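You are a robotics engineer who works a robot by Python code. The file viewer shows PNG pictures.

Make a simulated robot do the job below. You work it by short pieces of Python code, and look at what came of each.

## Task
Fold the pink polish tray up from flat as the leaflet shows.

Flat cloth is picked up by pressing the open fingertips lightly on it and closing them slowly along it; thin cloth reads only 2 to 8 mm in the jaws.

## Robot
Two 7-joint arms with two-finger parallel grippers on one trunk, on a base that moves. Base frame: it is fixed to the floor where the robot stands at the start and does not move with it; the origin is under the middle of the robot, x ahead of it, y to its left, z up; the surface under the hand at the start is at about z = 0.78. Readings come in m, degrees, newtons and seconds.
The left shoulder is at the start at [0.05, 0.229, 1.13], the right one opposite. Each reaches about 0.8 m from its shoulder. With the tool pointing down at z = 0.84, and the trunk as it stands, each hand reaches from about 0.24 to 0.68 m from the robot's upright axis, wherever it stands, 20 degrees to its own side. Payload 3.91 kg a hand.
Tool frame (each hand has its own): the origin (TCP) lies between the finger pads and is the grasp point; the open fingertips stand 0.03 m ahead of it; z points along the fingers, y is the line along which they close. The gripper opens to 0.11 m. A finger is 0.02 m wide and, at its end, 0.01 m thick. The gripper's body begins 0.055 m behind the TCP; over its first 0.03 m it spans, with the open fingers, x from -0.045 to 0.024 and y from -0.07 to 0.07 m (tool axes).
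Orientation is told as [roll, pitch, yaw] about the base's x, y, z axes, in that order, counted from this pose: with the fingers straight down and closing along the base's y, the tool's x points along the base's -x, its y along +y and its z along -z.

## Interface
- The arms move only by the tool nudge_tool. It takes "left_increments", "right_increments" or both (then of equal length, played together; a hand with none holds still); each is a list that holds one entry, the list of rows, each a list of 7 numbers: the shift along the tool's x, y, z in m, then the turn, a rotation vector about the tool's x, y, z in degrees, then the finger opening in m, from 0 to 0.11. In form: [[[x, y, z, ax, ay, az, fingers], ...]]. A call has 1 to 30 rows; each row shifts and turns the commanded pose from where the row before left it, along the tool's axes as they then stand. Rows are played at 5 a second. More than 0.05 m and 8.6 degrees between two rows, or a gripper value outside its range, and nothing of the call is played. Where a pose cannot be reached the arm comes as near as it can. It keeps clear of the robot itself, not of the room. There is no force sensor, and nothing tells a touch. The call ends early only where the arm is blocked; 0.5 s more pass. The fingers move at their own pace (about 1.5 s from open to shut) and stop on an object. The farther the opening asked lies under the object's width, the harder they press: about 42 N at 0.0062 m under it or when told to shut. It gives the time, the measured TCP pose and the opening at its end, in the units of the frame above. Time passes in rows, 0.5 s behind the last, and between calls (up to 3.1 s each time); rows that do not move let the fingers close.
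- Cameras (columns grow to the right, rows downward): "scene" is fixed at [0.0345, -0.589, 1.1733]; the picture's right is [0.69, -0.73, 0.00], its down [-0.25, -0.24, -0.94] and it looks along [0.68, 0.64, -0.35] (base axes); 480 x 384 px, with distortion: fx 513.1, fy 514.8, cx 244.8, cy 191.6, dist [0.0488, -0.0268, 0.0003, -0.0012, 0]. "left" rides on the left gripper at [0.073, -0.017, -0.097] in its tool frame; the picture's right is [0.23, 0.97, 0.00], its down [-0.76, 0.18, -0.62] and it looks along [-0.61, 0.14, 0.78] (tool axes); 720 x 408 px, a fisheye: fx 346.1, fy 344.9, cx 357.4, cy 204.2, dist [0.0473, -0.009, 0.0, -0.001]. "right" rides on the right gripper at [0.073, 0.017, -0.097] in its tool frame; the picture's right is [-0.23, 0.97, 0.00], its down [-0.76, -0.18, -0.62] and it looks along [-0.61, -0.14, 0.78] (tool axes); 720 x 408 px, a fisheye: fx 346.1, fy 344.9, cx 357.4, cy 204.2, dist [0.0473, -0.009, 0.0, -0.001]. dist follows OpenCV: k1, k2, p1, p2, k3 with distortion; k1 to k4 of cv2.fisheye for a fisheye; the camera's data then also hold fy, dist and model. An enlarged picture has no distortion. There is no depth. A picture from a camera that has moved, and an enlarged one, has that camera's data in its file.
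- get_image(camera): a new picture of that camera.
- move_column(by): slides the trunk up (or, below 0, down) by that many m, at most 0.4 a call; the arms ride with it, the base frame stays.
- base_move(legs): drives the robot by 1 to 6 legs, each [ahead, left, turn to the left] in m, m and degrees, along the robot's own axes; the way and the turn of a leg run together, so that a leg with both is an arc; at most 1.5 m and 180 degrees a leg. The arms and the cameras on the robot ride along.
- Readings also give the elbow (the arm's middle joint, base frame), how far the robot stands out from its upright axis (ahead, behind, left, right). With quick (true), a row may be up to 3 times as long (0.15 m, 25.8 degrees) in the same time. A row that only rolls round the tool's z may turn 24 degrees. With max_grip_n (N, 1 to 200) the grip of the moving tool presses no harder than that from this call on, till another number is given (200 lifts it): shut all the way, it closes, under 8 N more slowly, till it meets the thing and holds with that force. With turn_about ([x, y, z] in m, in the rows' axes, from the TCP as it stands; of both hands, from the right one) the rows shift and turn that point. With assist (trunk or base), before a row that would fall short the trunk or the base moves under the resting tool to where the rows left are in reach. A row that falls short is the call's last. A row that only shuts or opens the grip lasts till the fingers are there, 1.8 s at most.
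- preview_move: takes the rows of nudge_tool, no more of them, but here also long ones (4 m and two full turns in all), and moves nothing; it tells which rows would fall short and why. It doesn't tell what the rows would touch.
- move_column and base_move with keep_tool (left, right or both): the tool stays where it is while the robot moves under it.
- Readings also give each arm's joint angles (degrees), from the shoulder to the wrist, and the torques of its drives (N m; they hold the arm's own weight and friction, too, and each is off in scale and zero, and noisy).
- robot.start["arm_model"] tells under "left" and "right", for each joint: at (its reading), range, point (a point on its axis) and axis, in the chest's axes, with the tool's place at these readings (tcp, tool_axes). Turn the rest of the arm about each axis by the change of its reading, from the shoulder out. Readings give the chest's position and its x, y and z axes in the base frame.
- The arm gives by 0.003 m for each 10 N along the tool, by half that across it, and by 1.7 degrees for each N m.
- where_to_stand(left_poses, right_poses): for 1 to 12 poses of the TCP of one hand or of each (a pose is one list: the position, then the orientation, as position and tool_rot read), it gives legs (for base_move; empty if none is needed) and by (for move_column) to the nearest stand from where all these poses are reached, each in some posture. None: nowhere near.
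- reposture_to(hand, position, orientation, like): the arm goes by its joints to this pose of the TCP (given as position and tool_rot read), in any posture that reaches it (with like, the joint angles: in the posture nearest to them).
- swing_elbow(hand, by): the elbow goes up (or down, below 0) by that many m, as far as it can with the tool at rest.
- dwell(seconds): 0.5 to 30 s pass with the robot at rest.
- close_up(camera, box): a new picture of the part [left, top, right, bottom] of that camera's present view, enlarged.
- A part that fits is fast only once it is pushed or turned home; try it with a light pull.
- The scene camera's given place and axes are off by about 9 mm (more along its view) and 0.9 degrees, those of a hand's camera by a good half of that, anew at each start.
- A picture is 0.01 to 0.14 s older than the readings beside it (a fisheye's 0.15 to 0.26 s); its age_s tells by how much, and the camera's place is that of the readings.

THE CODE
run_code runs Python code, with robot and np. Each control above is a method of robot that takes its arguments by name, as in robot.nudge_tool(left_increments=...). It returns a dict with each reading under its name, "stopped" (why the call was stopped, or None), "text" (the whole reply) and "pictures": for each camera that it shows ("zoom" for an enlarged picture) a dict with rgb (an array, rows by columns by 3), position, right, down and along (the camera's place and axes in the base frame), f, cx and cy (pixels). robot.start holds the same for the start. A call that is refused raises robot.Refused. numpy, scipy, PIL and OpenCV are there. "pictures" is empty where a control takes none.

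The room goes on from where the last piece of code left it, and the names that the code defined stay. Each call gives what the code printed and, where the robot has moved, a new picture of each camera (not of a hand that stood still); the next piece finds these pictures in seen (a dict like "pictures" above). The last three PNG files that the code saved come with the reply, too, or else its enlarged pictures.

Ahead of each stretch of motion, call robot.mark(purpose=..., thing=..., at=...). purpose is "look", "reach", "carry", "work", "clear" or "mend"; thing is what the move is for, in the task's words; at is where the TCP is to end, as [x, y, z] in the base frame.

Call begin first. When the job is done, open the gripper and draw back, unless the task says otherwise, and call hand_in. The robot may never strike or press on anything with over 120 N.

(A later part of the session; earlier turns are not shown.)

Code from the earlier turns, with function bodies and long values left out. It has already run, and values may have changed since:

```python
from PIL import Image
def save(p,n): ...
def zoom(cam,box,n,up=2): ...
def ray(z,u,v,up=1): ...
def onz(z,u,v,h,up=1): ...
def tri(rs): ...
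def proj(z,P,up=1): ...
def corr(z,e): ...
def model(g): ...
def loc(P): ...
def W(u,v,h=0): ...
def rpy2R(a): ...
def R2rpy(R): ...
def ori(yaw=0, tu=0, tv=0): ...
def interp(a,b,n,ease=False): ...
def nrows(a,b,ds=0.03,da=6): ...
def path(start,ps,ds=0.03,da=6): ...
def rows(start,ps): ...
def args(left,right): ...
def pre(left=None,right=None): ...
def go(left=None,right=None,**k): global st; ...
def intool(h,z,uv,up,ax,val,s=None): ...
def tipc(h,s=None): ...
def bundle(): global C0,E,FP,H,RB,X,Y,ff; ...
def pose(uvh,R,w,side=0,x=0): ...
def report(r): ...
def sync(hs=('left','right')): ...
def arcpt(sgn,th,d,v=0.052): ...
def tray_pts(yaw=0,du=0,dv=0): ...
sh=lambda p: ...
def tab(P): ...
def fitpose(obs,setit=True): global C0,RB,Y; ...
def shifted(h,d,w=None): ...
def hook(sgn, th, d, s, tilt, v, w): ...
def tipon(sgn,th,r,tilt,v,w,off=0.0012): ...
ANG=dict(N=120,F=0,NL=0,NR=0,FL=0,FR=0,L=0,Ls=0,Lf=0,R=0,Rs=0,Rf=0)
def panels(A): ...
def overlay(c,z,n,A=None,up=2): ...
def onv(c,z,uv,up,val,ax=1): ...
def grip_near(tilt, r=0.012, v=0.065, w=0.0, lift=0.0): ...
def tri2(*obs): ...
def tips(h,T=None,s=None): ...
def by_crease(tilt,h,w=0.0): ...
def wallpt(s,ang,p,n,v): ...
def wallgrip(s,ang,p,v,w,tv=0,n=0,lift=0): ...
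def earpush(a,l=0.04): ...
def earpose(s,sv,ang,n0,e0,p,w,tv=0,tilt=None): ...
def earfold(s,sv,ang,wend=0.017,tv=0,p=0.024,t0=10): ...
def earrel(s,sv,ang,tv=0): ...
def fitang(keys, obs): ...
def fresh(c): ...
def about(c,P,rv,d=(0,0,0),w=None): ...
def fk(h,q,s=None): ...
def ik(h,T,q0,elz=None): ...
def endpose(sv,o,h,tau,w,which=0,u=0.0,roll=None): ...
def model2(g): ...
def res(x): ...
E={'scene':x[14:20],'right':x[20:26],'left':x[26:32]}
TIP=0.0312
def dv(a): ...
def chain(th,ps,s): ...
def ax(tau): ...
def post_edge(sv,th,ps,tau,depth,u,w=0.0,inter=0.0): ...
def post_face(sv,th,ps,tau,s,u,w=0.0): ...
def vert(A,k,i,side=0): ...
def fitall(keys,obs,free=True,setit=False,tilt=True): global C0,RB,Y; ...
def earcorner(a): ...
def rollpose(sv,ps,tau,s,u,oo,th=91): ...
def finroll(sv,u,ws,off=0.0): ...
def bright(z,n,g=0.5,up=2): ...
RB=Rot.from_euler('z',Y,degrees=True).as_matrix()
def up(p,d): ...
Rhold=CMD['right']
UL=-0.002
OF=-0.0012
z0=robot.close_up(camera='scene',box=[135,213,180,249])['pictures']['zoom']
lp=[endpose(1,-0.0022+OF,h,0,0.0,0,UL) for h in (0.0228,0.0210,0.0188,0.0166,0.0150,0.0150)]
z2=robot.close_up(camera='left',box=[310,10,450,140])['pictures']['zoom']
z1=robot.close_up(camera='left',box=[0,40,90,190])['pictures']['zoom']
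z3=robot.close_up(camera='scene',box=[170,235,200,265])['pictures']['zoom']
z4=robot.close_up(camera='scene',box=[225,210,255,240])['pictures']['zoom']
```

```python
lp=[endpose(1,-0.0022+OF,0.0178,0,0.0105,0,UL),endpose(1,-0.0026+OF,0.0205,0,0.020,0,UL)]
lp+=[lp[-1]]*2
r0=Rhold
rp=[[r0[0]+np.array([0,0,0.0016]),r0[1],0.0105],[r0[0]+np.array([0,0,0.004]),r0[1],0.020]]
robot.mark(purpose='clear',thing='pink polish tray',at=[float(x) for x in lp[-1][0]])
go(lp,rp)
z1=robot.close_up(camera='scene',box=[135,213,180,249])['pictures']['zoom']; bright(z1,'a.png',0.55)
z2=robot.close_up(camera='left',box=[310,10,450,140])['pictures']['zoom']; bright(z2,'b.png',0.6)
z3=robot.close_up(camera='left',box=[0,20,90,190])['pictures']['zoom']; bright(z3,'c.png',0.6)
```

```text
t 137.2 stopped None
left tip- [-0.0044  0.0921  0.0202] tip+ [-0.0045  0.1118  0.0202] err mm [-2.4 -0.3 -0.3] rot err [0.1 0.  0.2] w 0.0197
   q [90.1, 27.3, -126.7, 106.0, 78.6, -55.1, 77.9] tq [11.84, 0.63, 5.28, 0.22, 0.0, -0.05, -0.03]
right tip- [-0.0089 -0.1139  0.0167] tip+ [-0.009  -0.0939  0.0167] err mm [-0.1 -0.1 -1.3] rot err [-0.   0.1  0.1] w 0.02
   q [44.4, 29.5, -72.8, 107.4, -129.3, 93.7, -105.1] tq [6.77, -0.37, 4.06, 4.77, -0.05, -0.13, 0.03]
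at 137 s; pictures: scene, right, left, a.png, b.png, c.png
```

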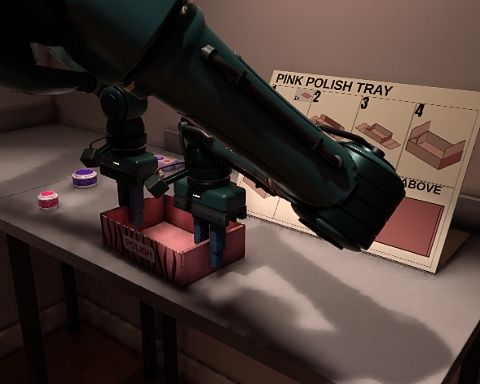

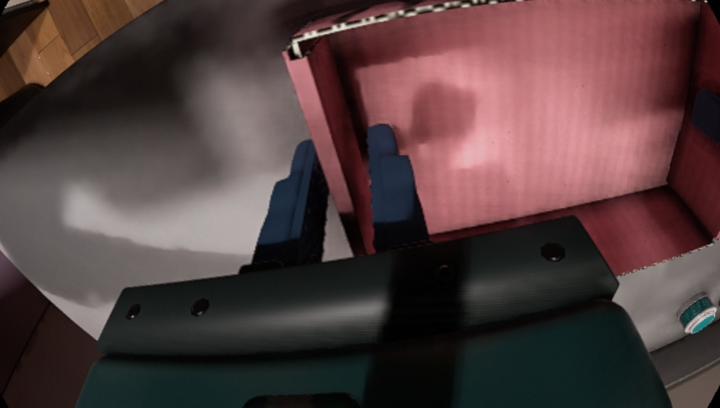

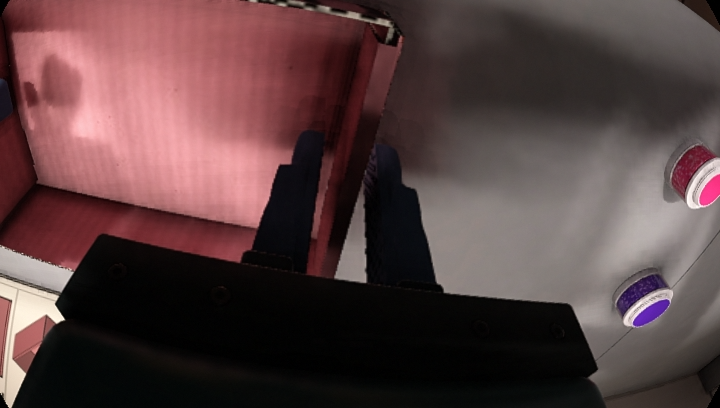

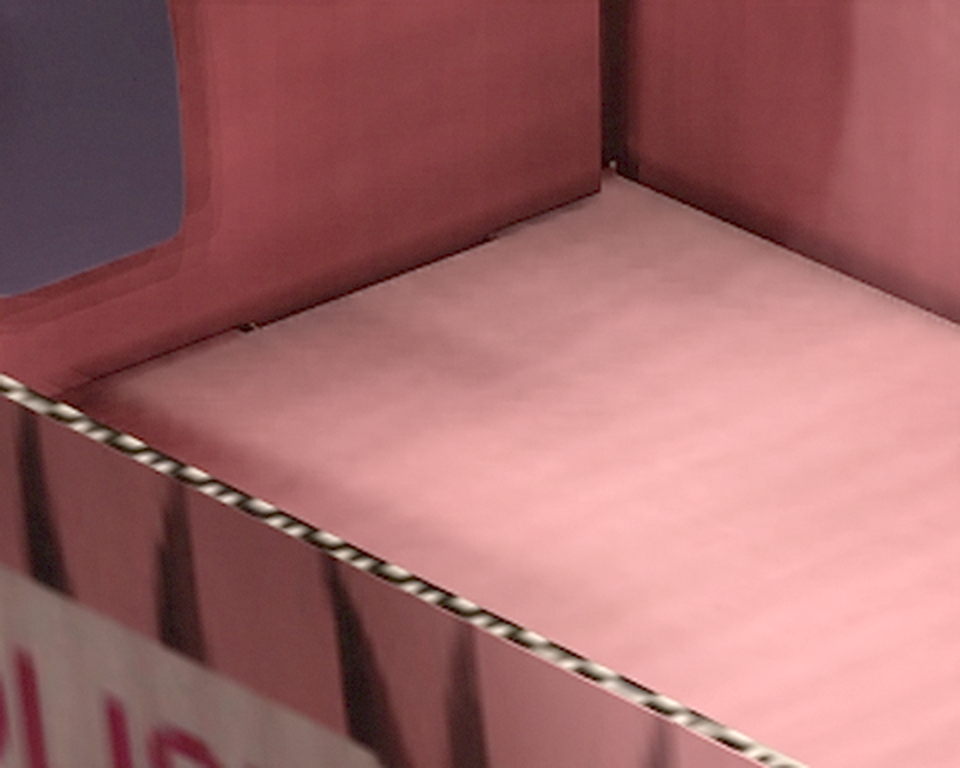

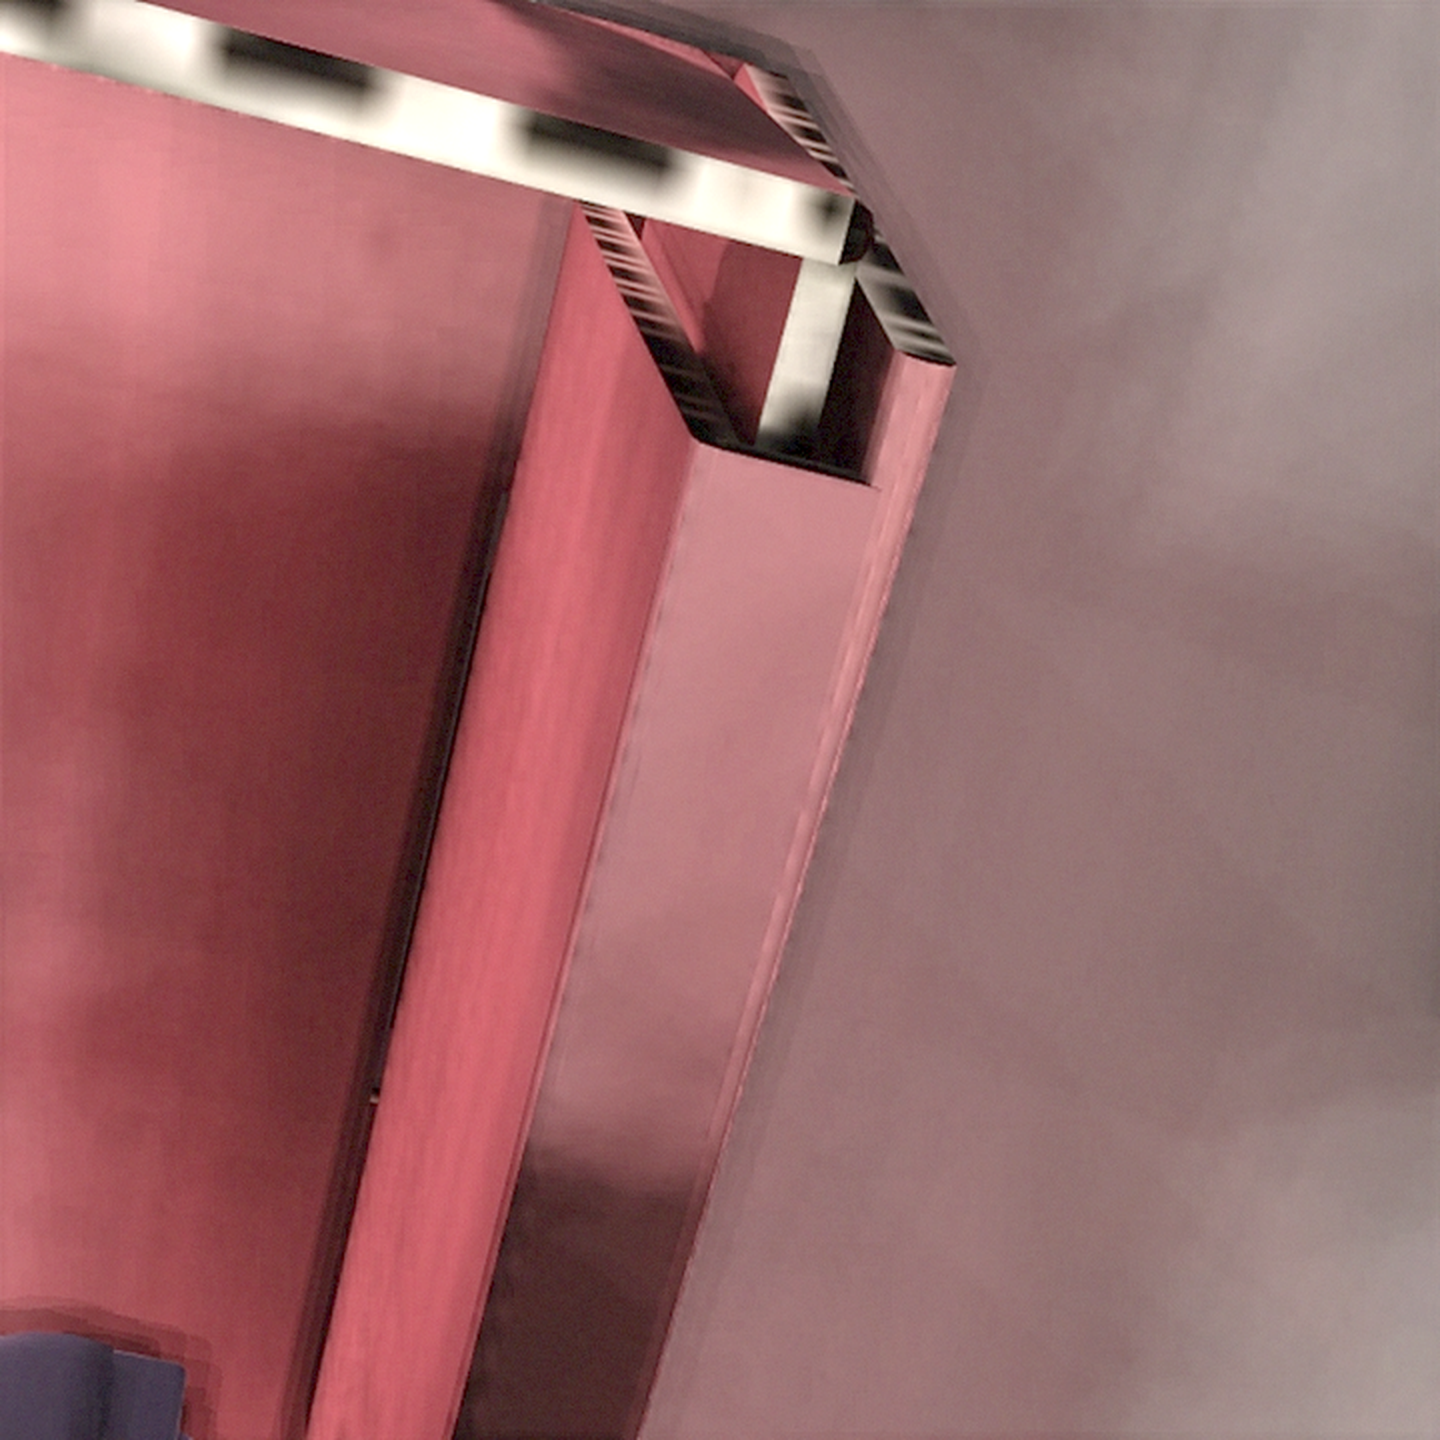

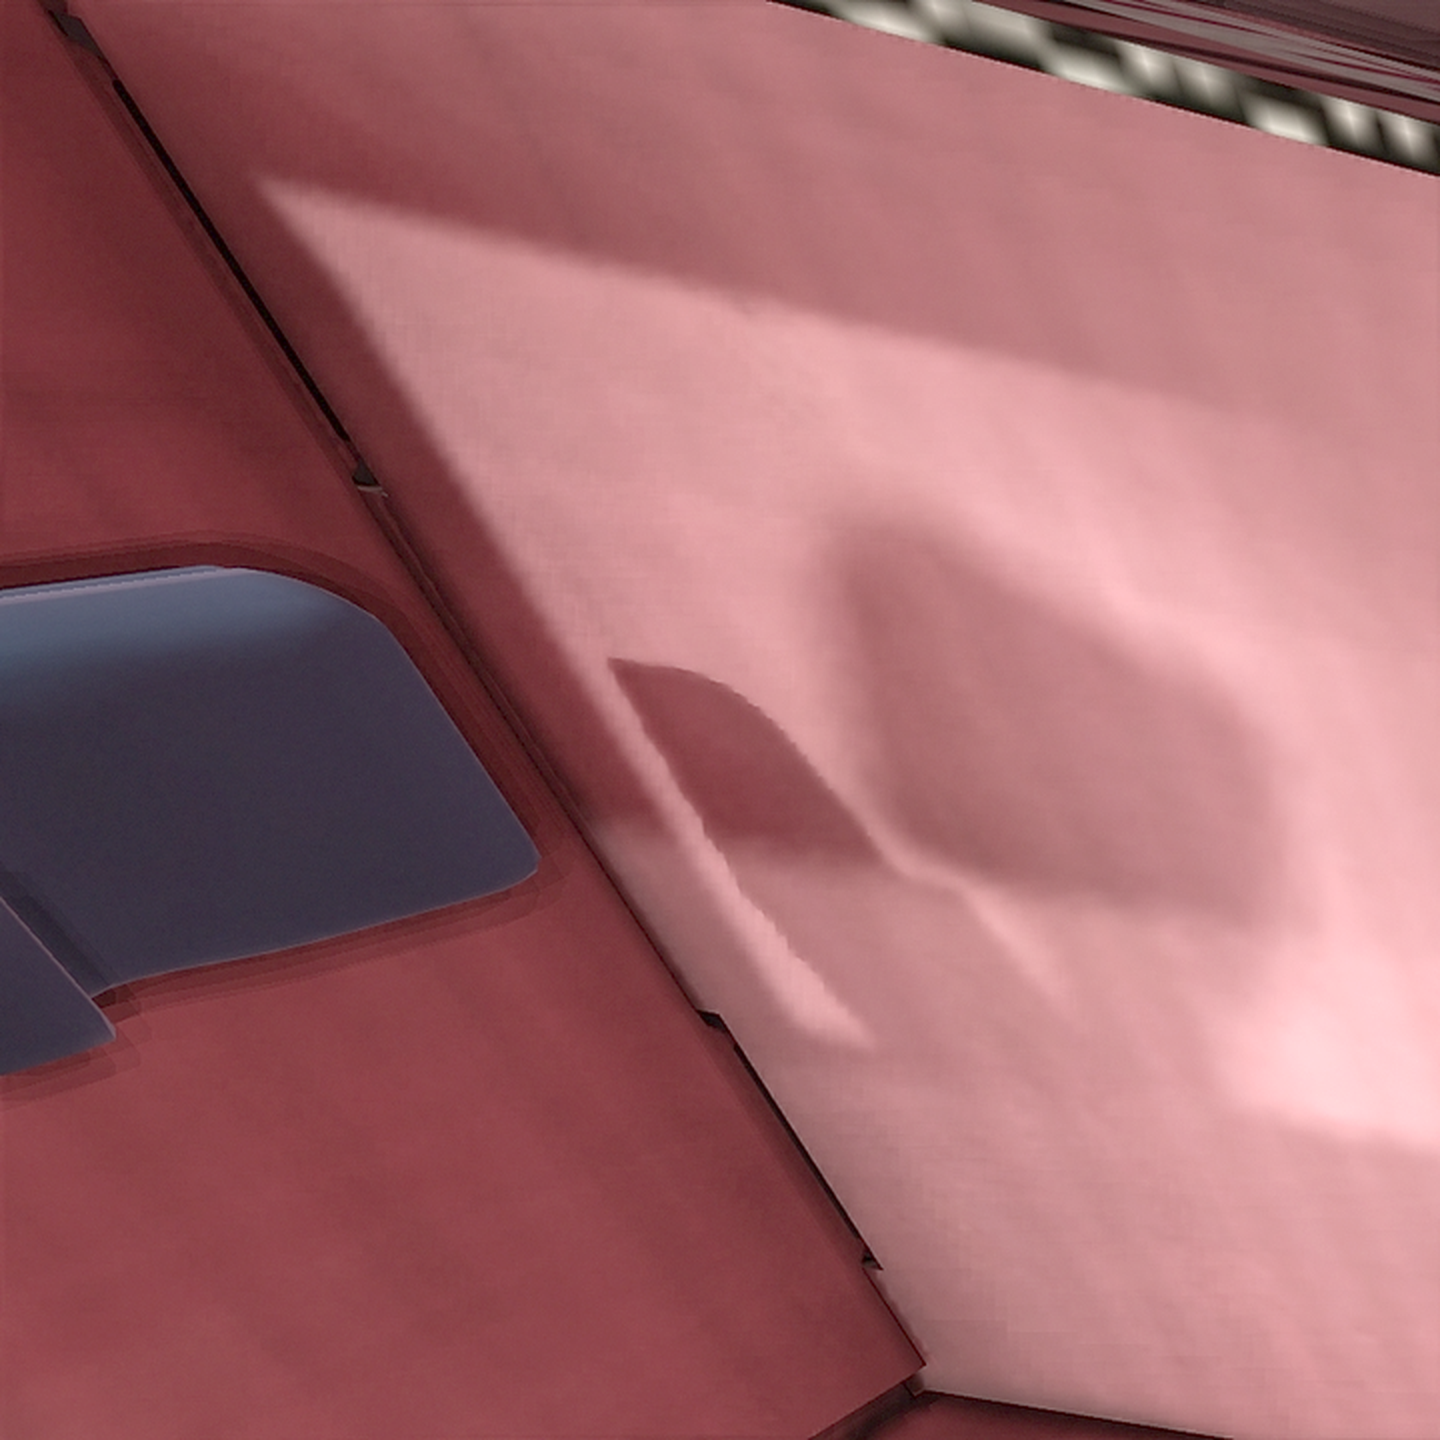

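```python
za=robot.close_up(camera='left',box=[10,125,50,175])['pictures']['zoom']; bright(za,'a.png',0.5)
zb=robot.close_up(camera='right',box=[310,40,400,130])['pictures']['zoom']; bright(zb,'b.png',0.5)
zc=robot.close_up(camera='right',box=[650,110,700,190])['pictures']['zoom']; bright(zc,'c.png',0.5)
for z,c,P in((za,'left',(0.036,-0.0996,0)),(zb,'right',(-0.036,-0.0996,0)),(zc,'right',(0.036,0.0996,0))):
    q=corr(z,E[c]); p0=proj(q,W(*P)[None],2)[0]
    print(c,loc(q['position']).round(3),p0.round(1),[(proj(q,(W(*P)+RB@np.array(d))[None],2)[0]-p0).round(1) for d in((.001,0,0),(0,.001,0),(0,0,.001))])
```

```text
left [-0.08   0.09   0.149] [793.1 670.5] [array([15.8, 25. ]), array([32.1,  5.9]), array([-28.7,  12.2])]
right [-0.082 -0.083  0.151] [554.1 680.4] [array([ 8.2, 32.5]), array([31.9, -7.6]), array([-0.9, 10.8])]
right [-0.082 -0.083  0.151] [583.4 759.1] [array([-11.6,  19.9]), array([25.4, -4.7]), array([21.8, 10. ])]
at 137 s; pictures: a.png, b.png, c.png
```

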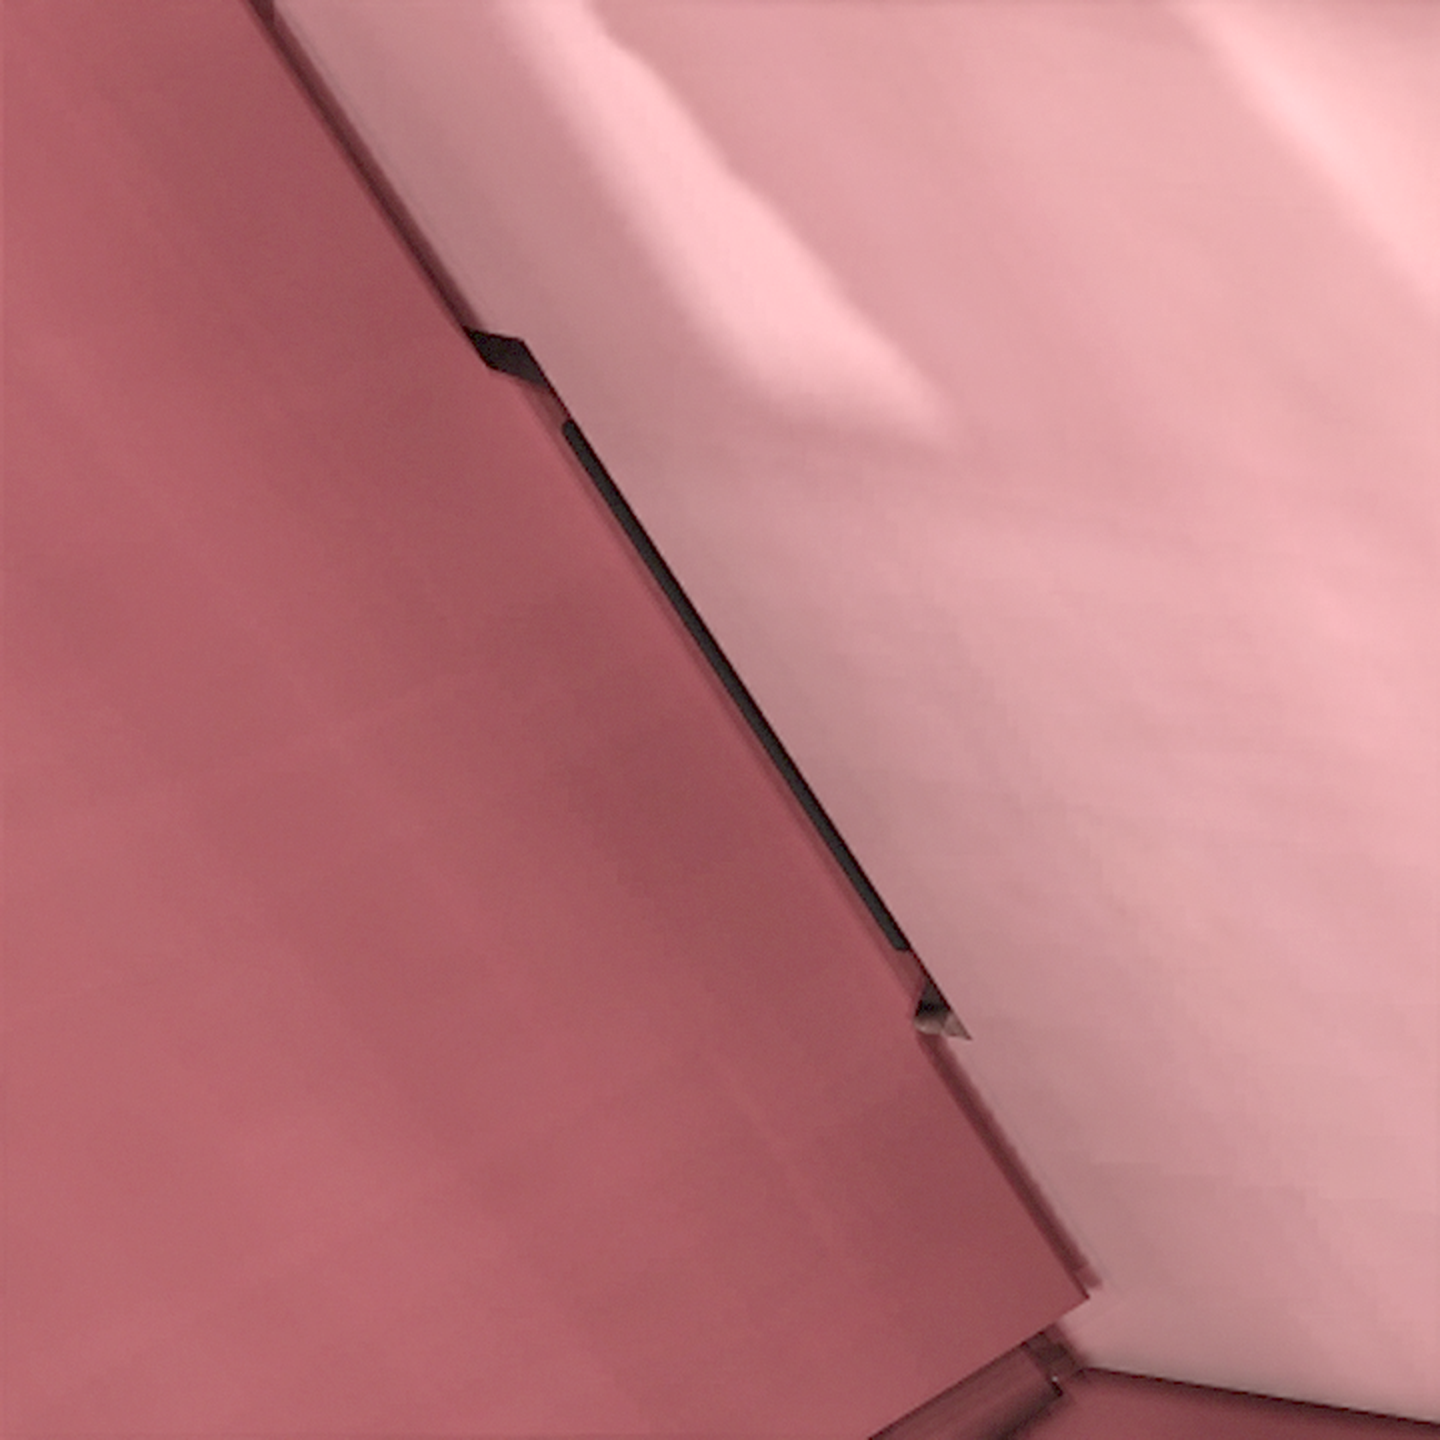

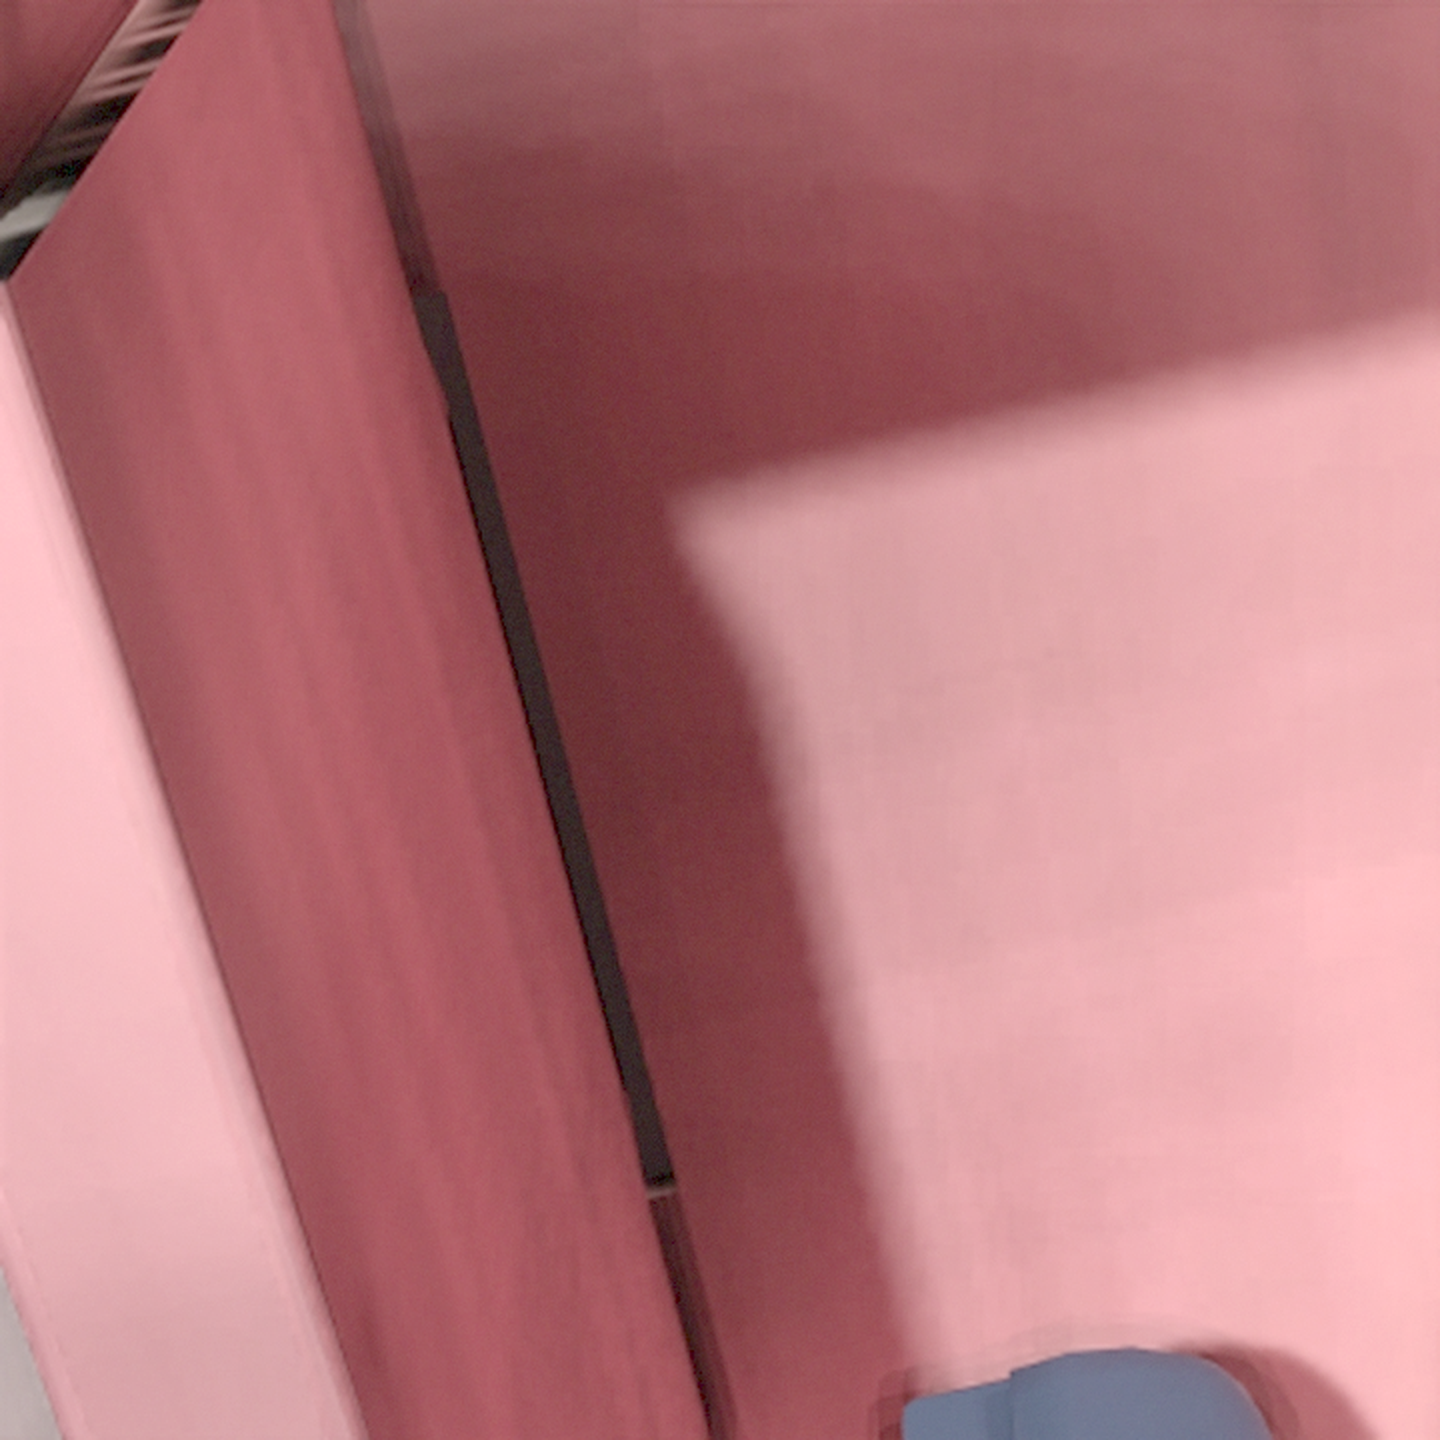

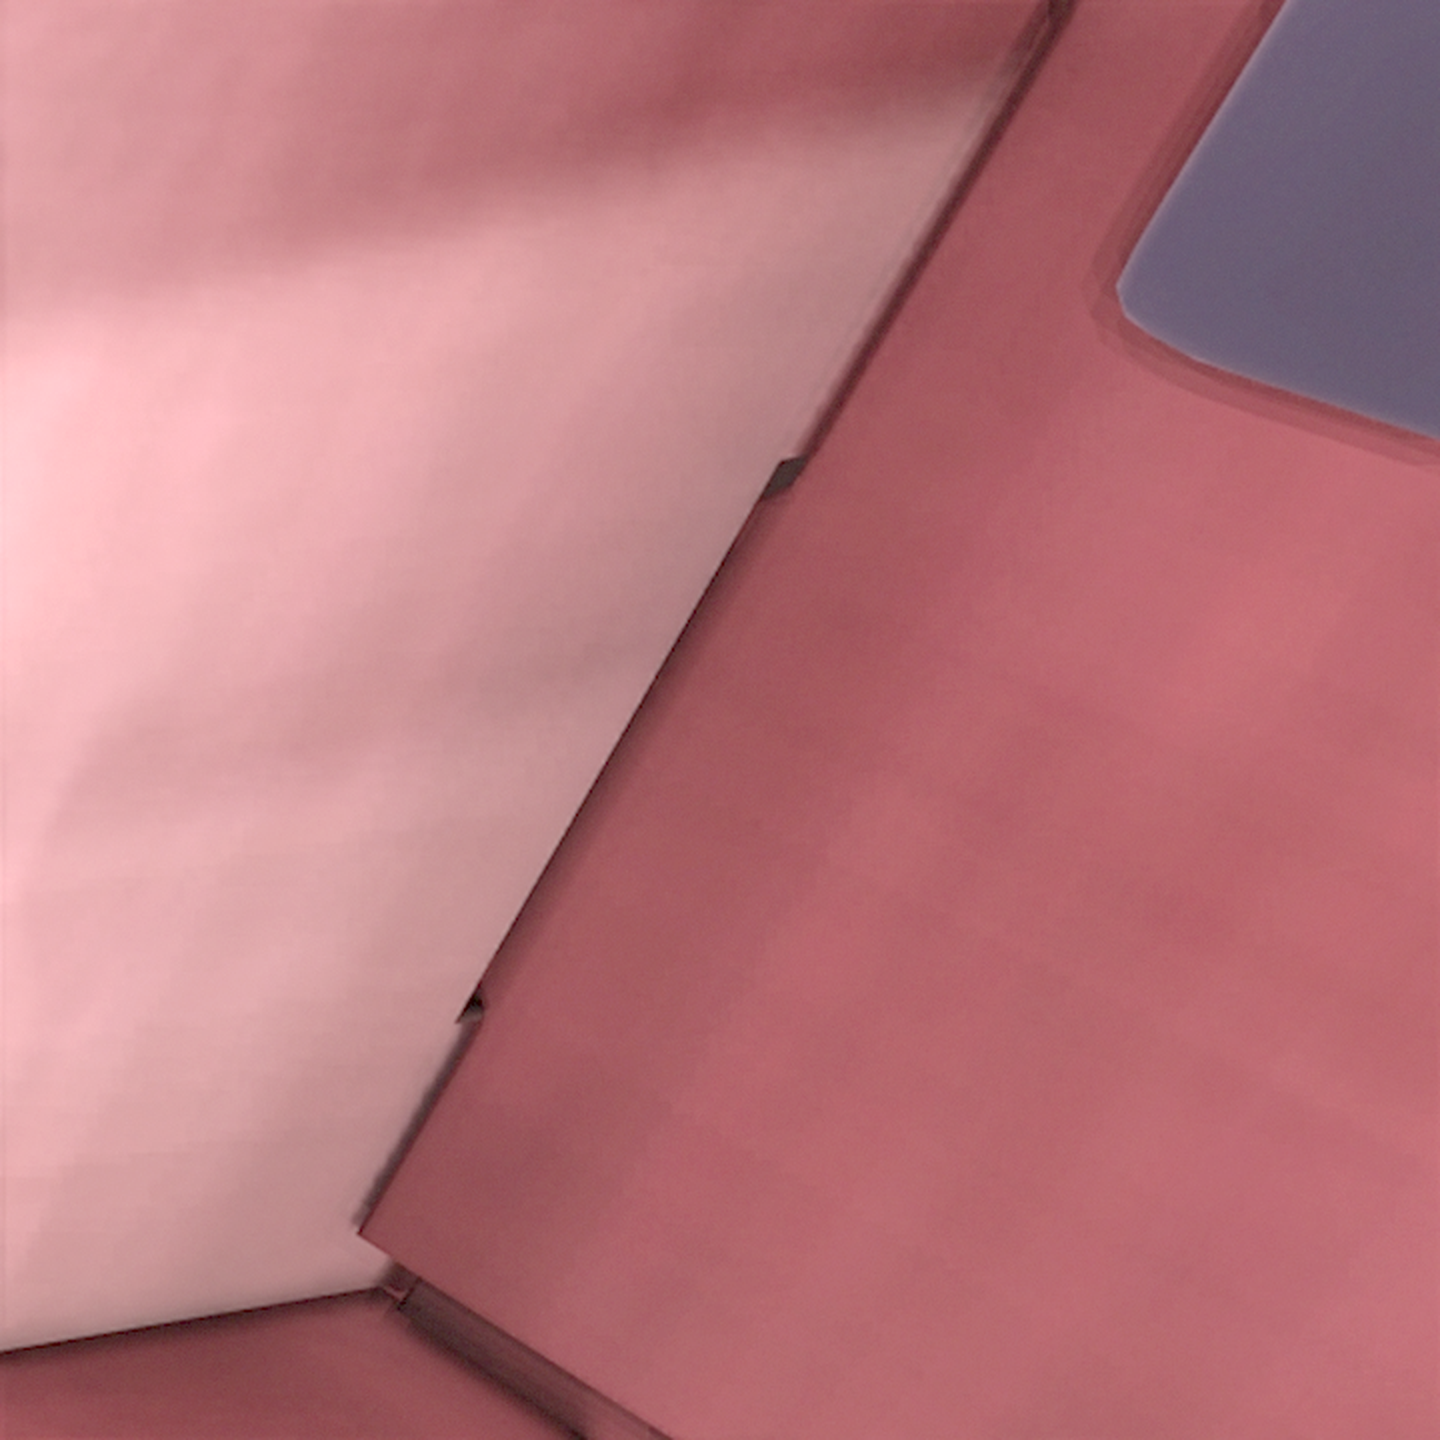

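```python
def away(h,s):
    return [shifted(h,d,w) for d,w in [((0,0,0.015),0.028),((0,0,0.038),0.038),((0,s*0.002,0.062),0.050),((-0.006,s*0.012,0.085),0.062),((-0.016,s*0.028,0.104),0.074),((-0.026,s*0.044,0.117),0.08),((-0.030,s*0.050,0.122),0.08)]]
lp=away('left',1); rp=away('right',-1)
pv=robot.preview_move(**args(lp,rp))['text']; print(pv)
if 'every row is in reach' in pv:
    robot.mark(purpose='clear',thing='pink polish tray',at=[float(x) for x in lp[-1][0]])
    go(lp+[lp[-1]],rp)
    zs=zoom('scene',[60,150,300,310],'a.png',up=2)
    zr=fresh('right'); Image.fromarray(zr['rgb']).resize((1440,816),Image.LANCZOS).save('b.png')
    zl=fresh('left'); Image.fromarray(zl['rgb']).resize((1440,816),Image.LANCZOS).save('c.png')
```

```text
every row is in reach
t 139.1 stopped None
left tip- [-0.0333  0.1113  0.1424] tip+ [-0.0336  0.1918  0.1426] err mm [-1.5 -0.8  0. ] rot err [ 0.2 -0.1  0.2] w 0.0805
   q [106.9, 43.8, -123.0, 124.2, 88.3, -65.9, 72.8] tq [10.66, -1.41, 5.65, -0.53, 0.11, -0.17, -0.05]
right tip- [-0.0372 -0.196   0.1392] tip+ [-0.0374 -0.1162  0.1398] err mm [ 1.5 -2.5 -0.5] rot err [0.4 0.  0.1] w 0.0798
   q [58.6, 42.5, -71.0, 128.0, -109.9, 100.9, -95.8] tq [6.36, 0.69, 4.4, 2.36, -0.1, -0.1, -0.06]
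at 139 s; pictures: scene, right, left, a.png, b.png, c.png
```

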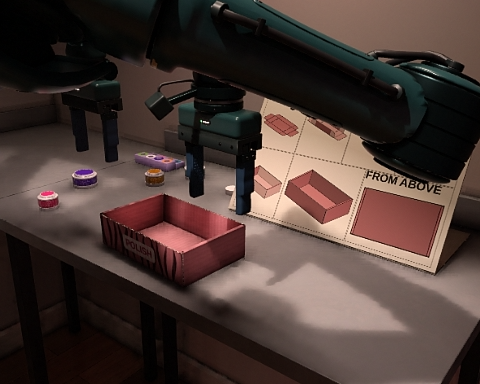

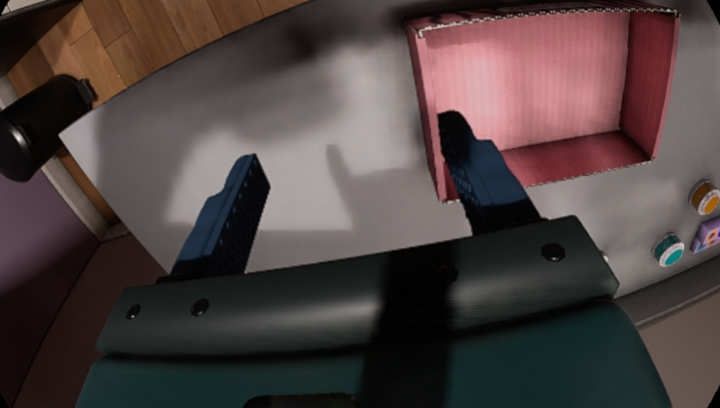

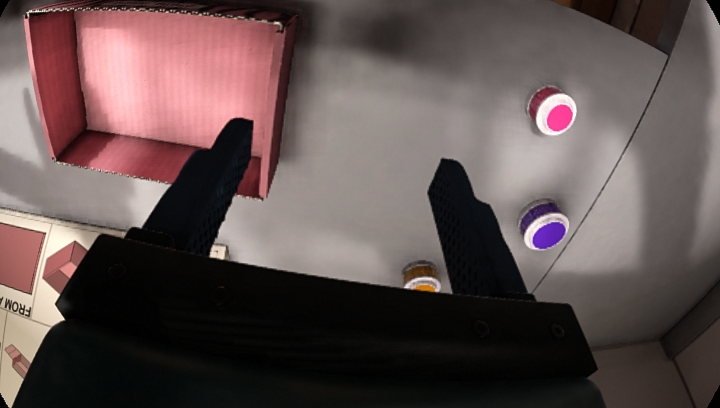

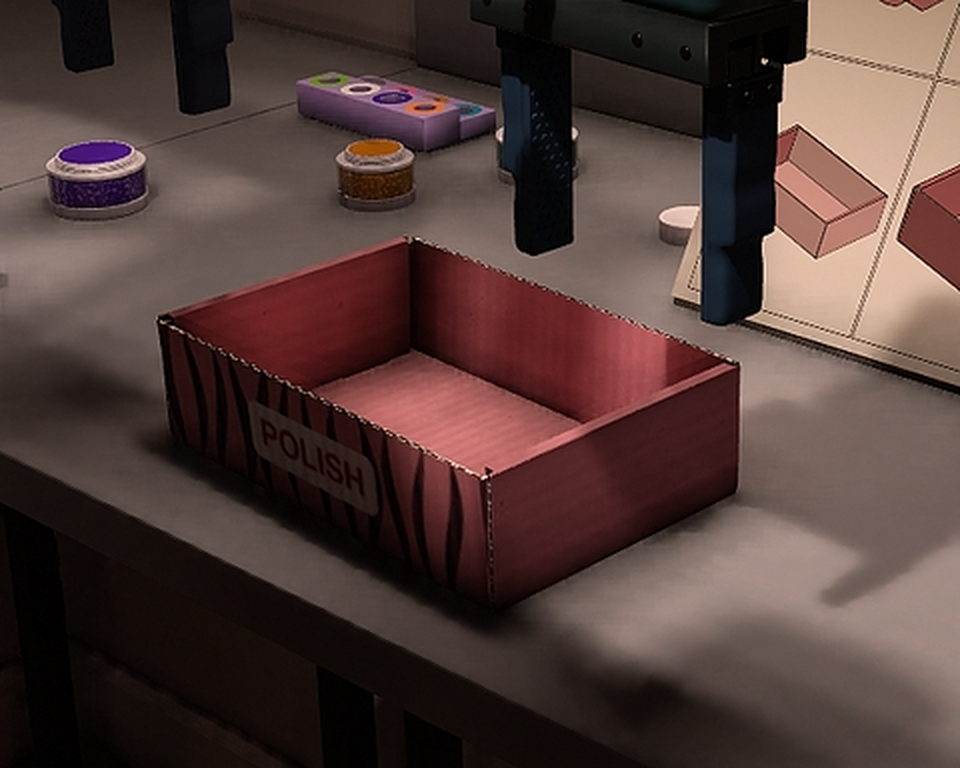

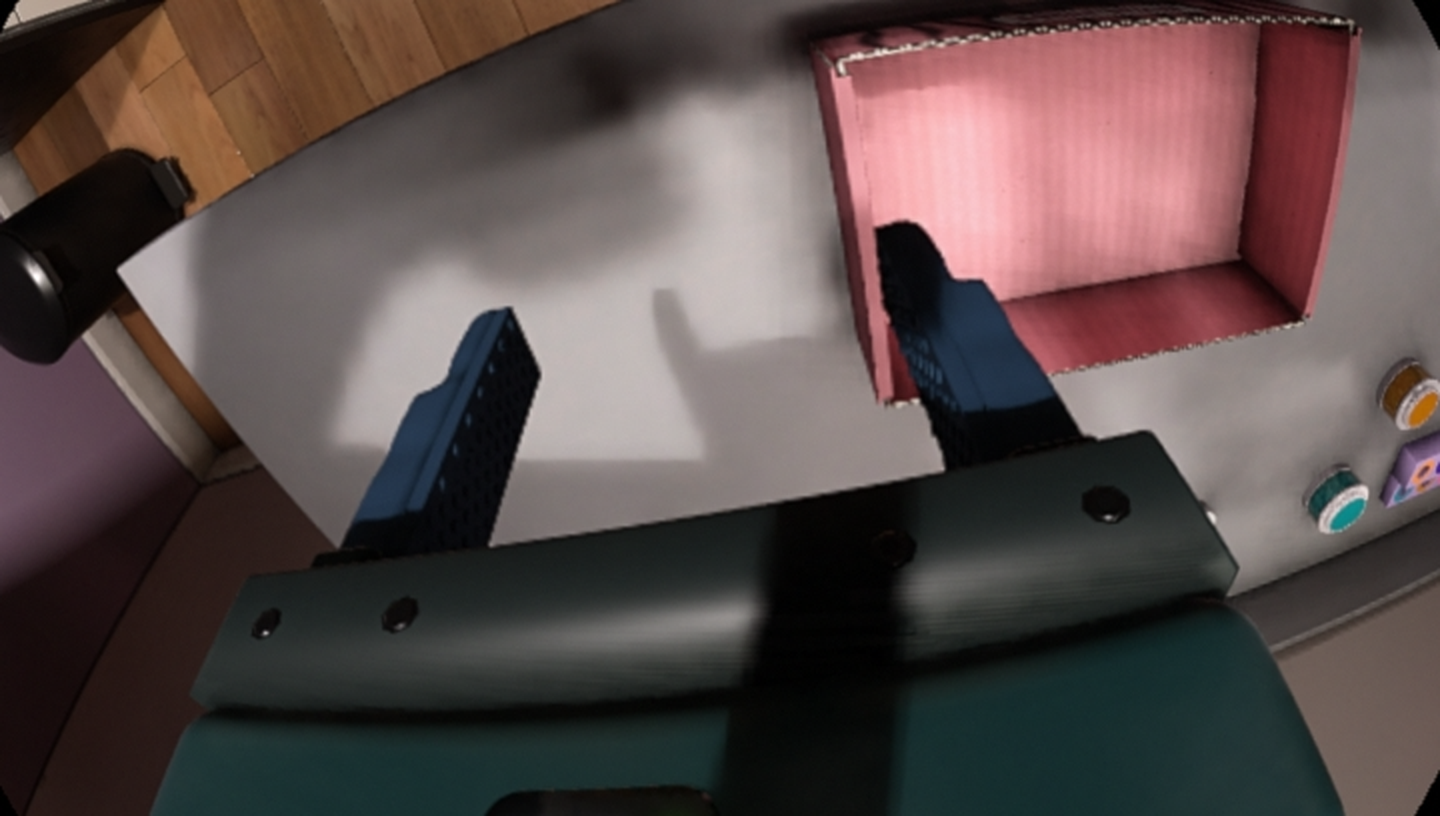

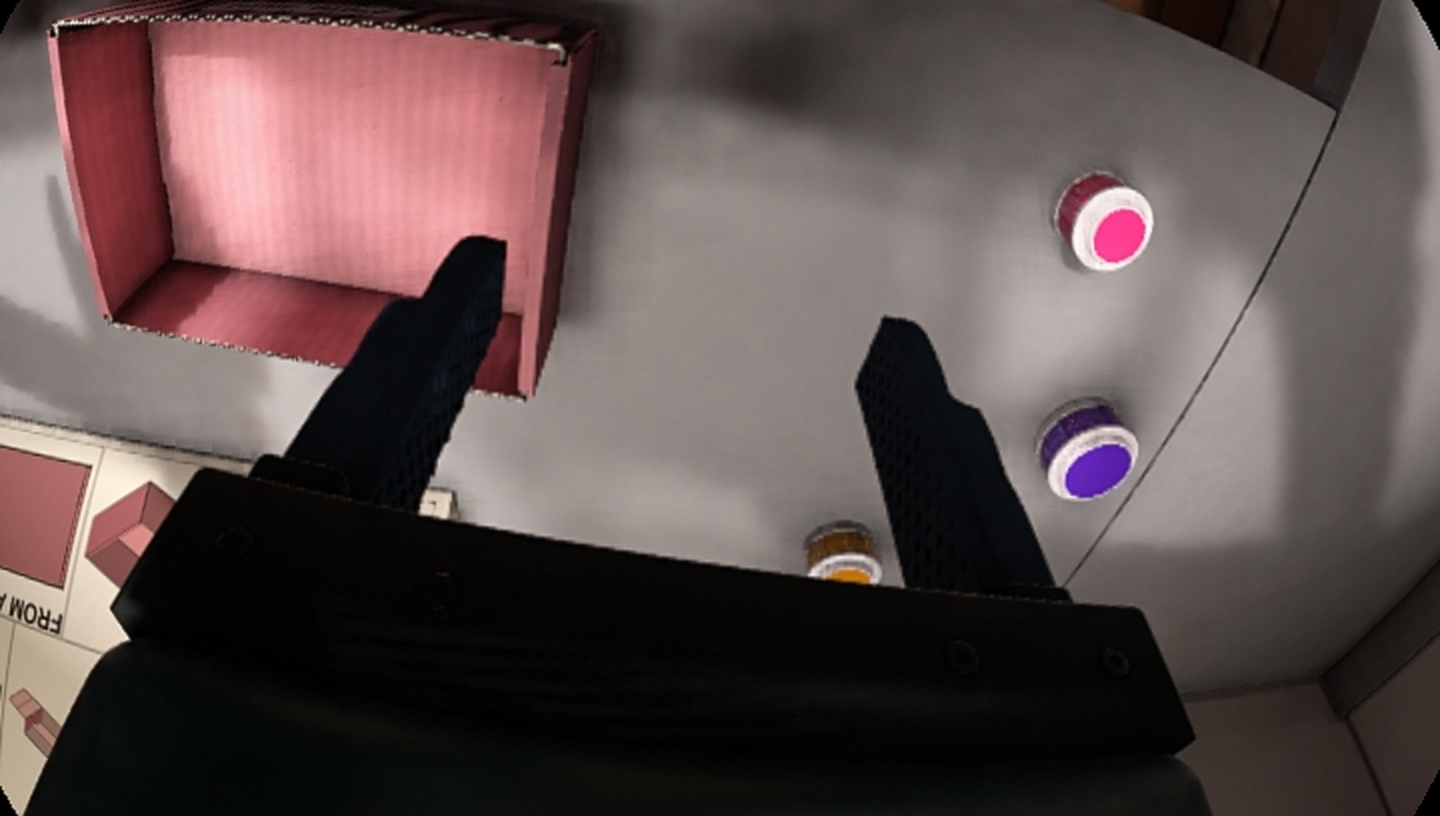

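```python
robot.dwell(seconds=4)
zs=zoom('scene',[60,150,300,310],'tmp.png',up=2); zr=fresh('right'); zl=fresh('left')
ANG.update(L=90,Ls=92,Lf=88,R=90,Rs=92,Rf=88)
obs=[('scene',zs,2,3,[('N',1,0,(485,477)),('N',2,0,(163,320)),('R',0,-1,(493,609)),('R',3,-1,(736,492)),('R',2,-1,(739,365)),('F',2,0,(413,238))]),
('left',zl,2,2,[('L',0,-1,(598,32)),('L',1,-1,(572,56)),('L',2,-1,(534,395)),('N',2,0,(563,47)),('F',2,0,(525,399)),('F',1,0,(107,320)),('N',1,0,(55,25))]),
('right',zr,2,2,[('R',0,-1,(811,45)),('R',1,-1,(832,65)),('R',2,-1,(877,401)),('N',1,0,(839,62)),('F',1,0,(887,405)),('F',2,0,(1308,320)),('N',2,0,(1354,22))])]
x=fitall(['N','F','L','R'],obs,setit=False)
z1=robot.close_up(camera='left',box=[55,15,115,135])['pictures']['zoom']; bright(z1,'a.png',0.6,1)
z2=robot.close_up(camera='right',box=[595,15,655,135])['pictures']['zoom']; bright(z2,'b.png',0.6,1)
s0=robot.start['pictures']['scene']['rgb']; s1=fresh('scene')['rgb']
Image.fromarray(np.hstack([s0,s1])).resize((1920,768),Image.LANCZOS).save('c.png')
```

```text
shift mm/deg [-0.1 -1.1  0.5  0.1 -0.1  0.2] {'N': 88.0, 'F': 88.1, 'L': 90.4, 'R': 90.7}
[-1.5  0.2 -1.6 -0.   0.2  1.9 -0.1 -0.  -0.8  0.  -1.3 -0.1  2.  -1.   0.4 -1.1 -0.6  1.5  1.7  0.6  1.2 -0.8  0.6 -0.1 -0.7 -0.9 -2.6 -0.9 -0.3  1.8  0.9
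  2.3 -1.1  0.5 -1.7  0.1 -1.7  1.2  0.5  2. ]
at 143 s; pictures: scene, a.png, b.png, c.png
```

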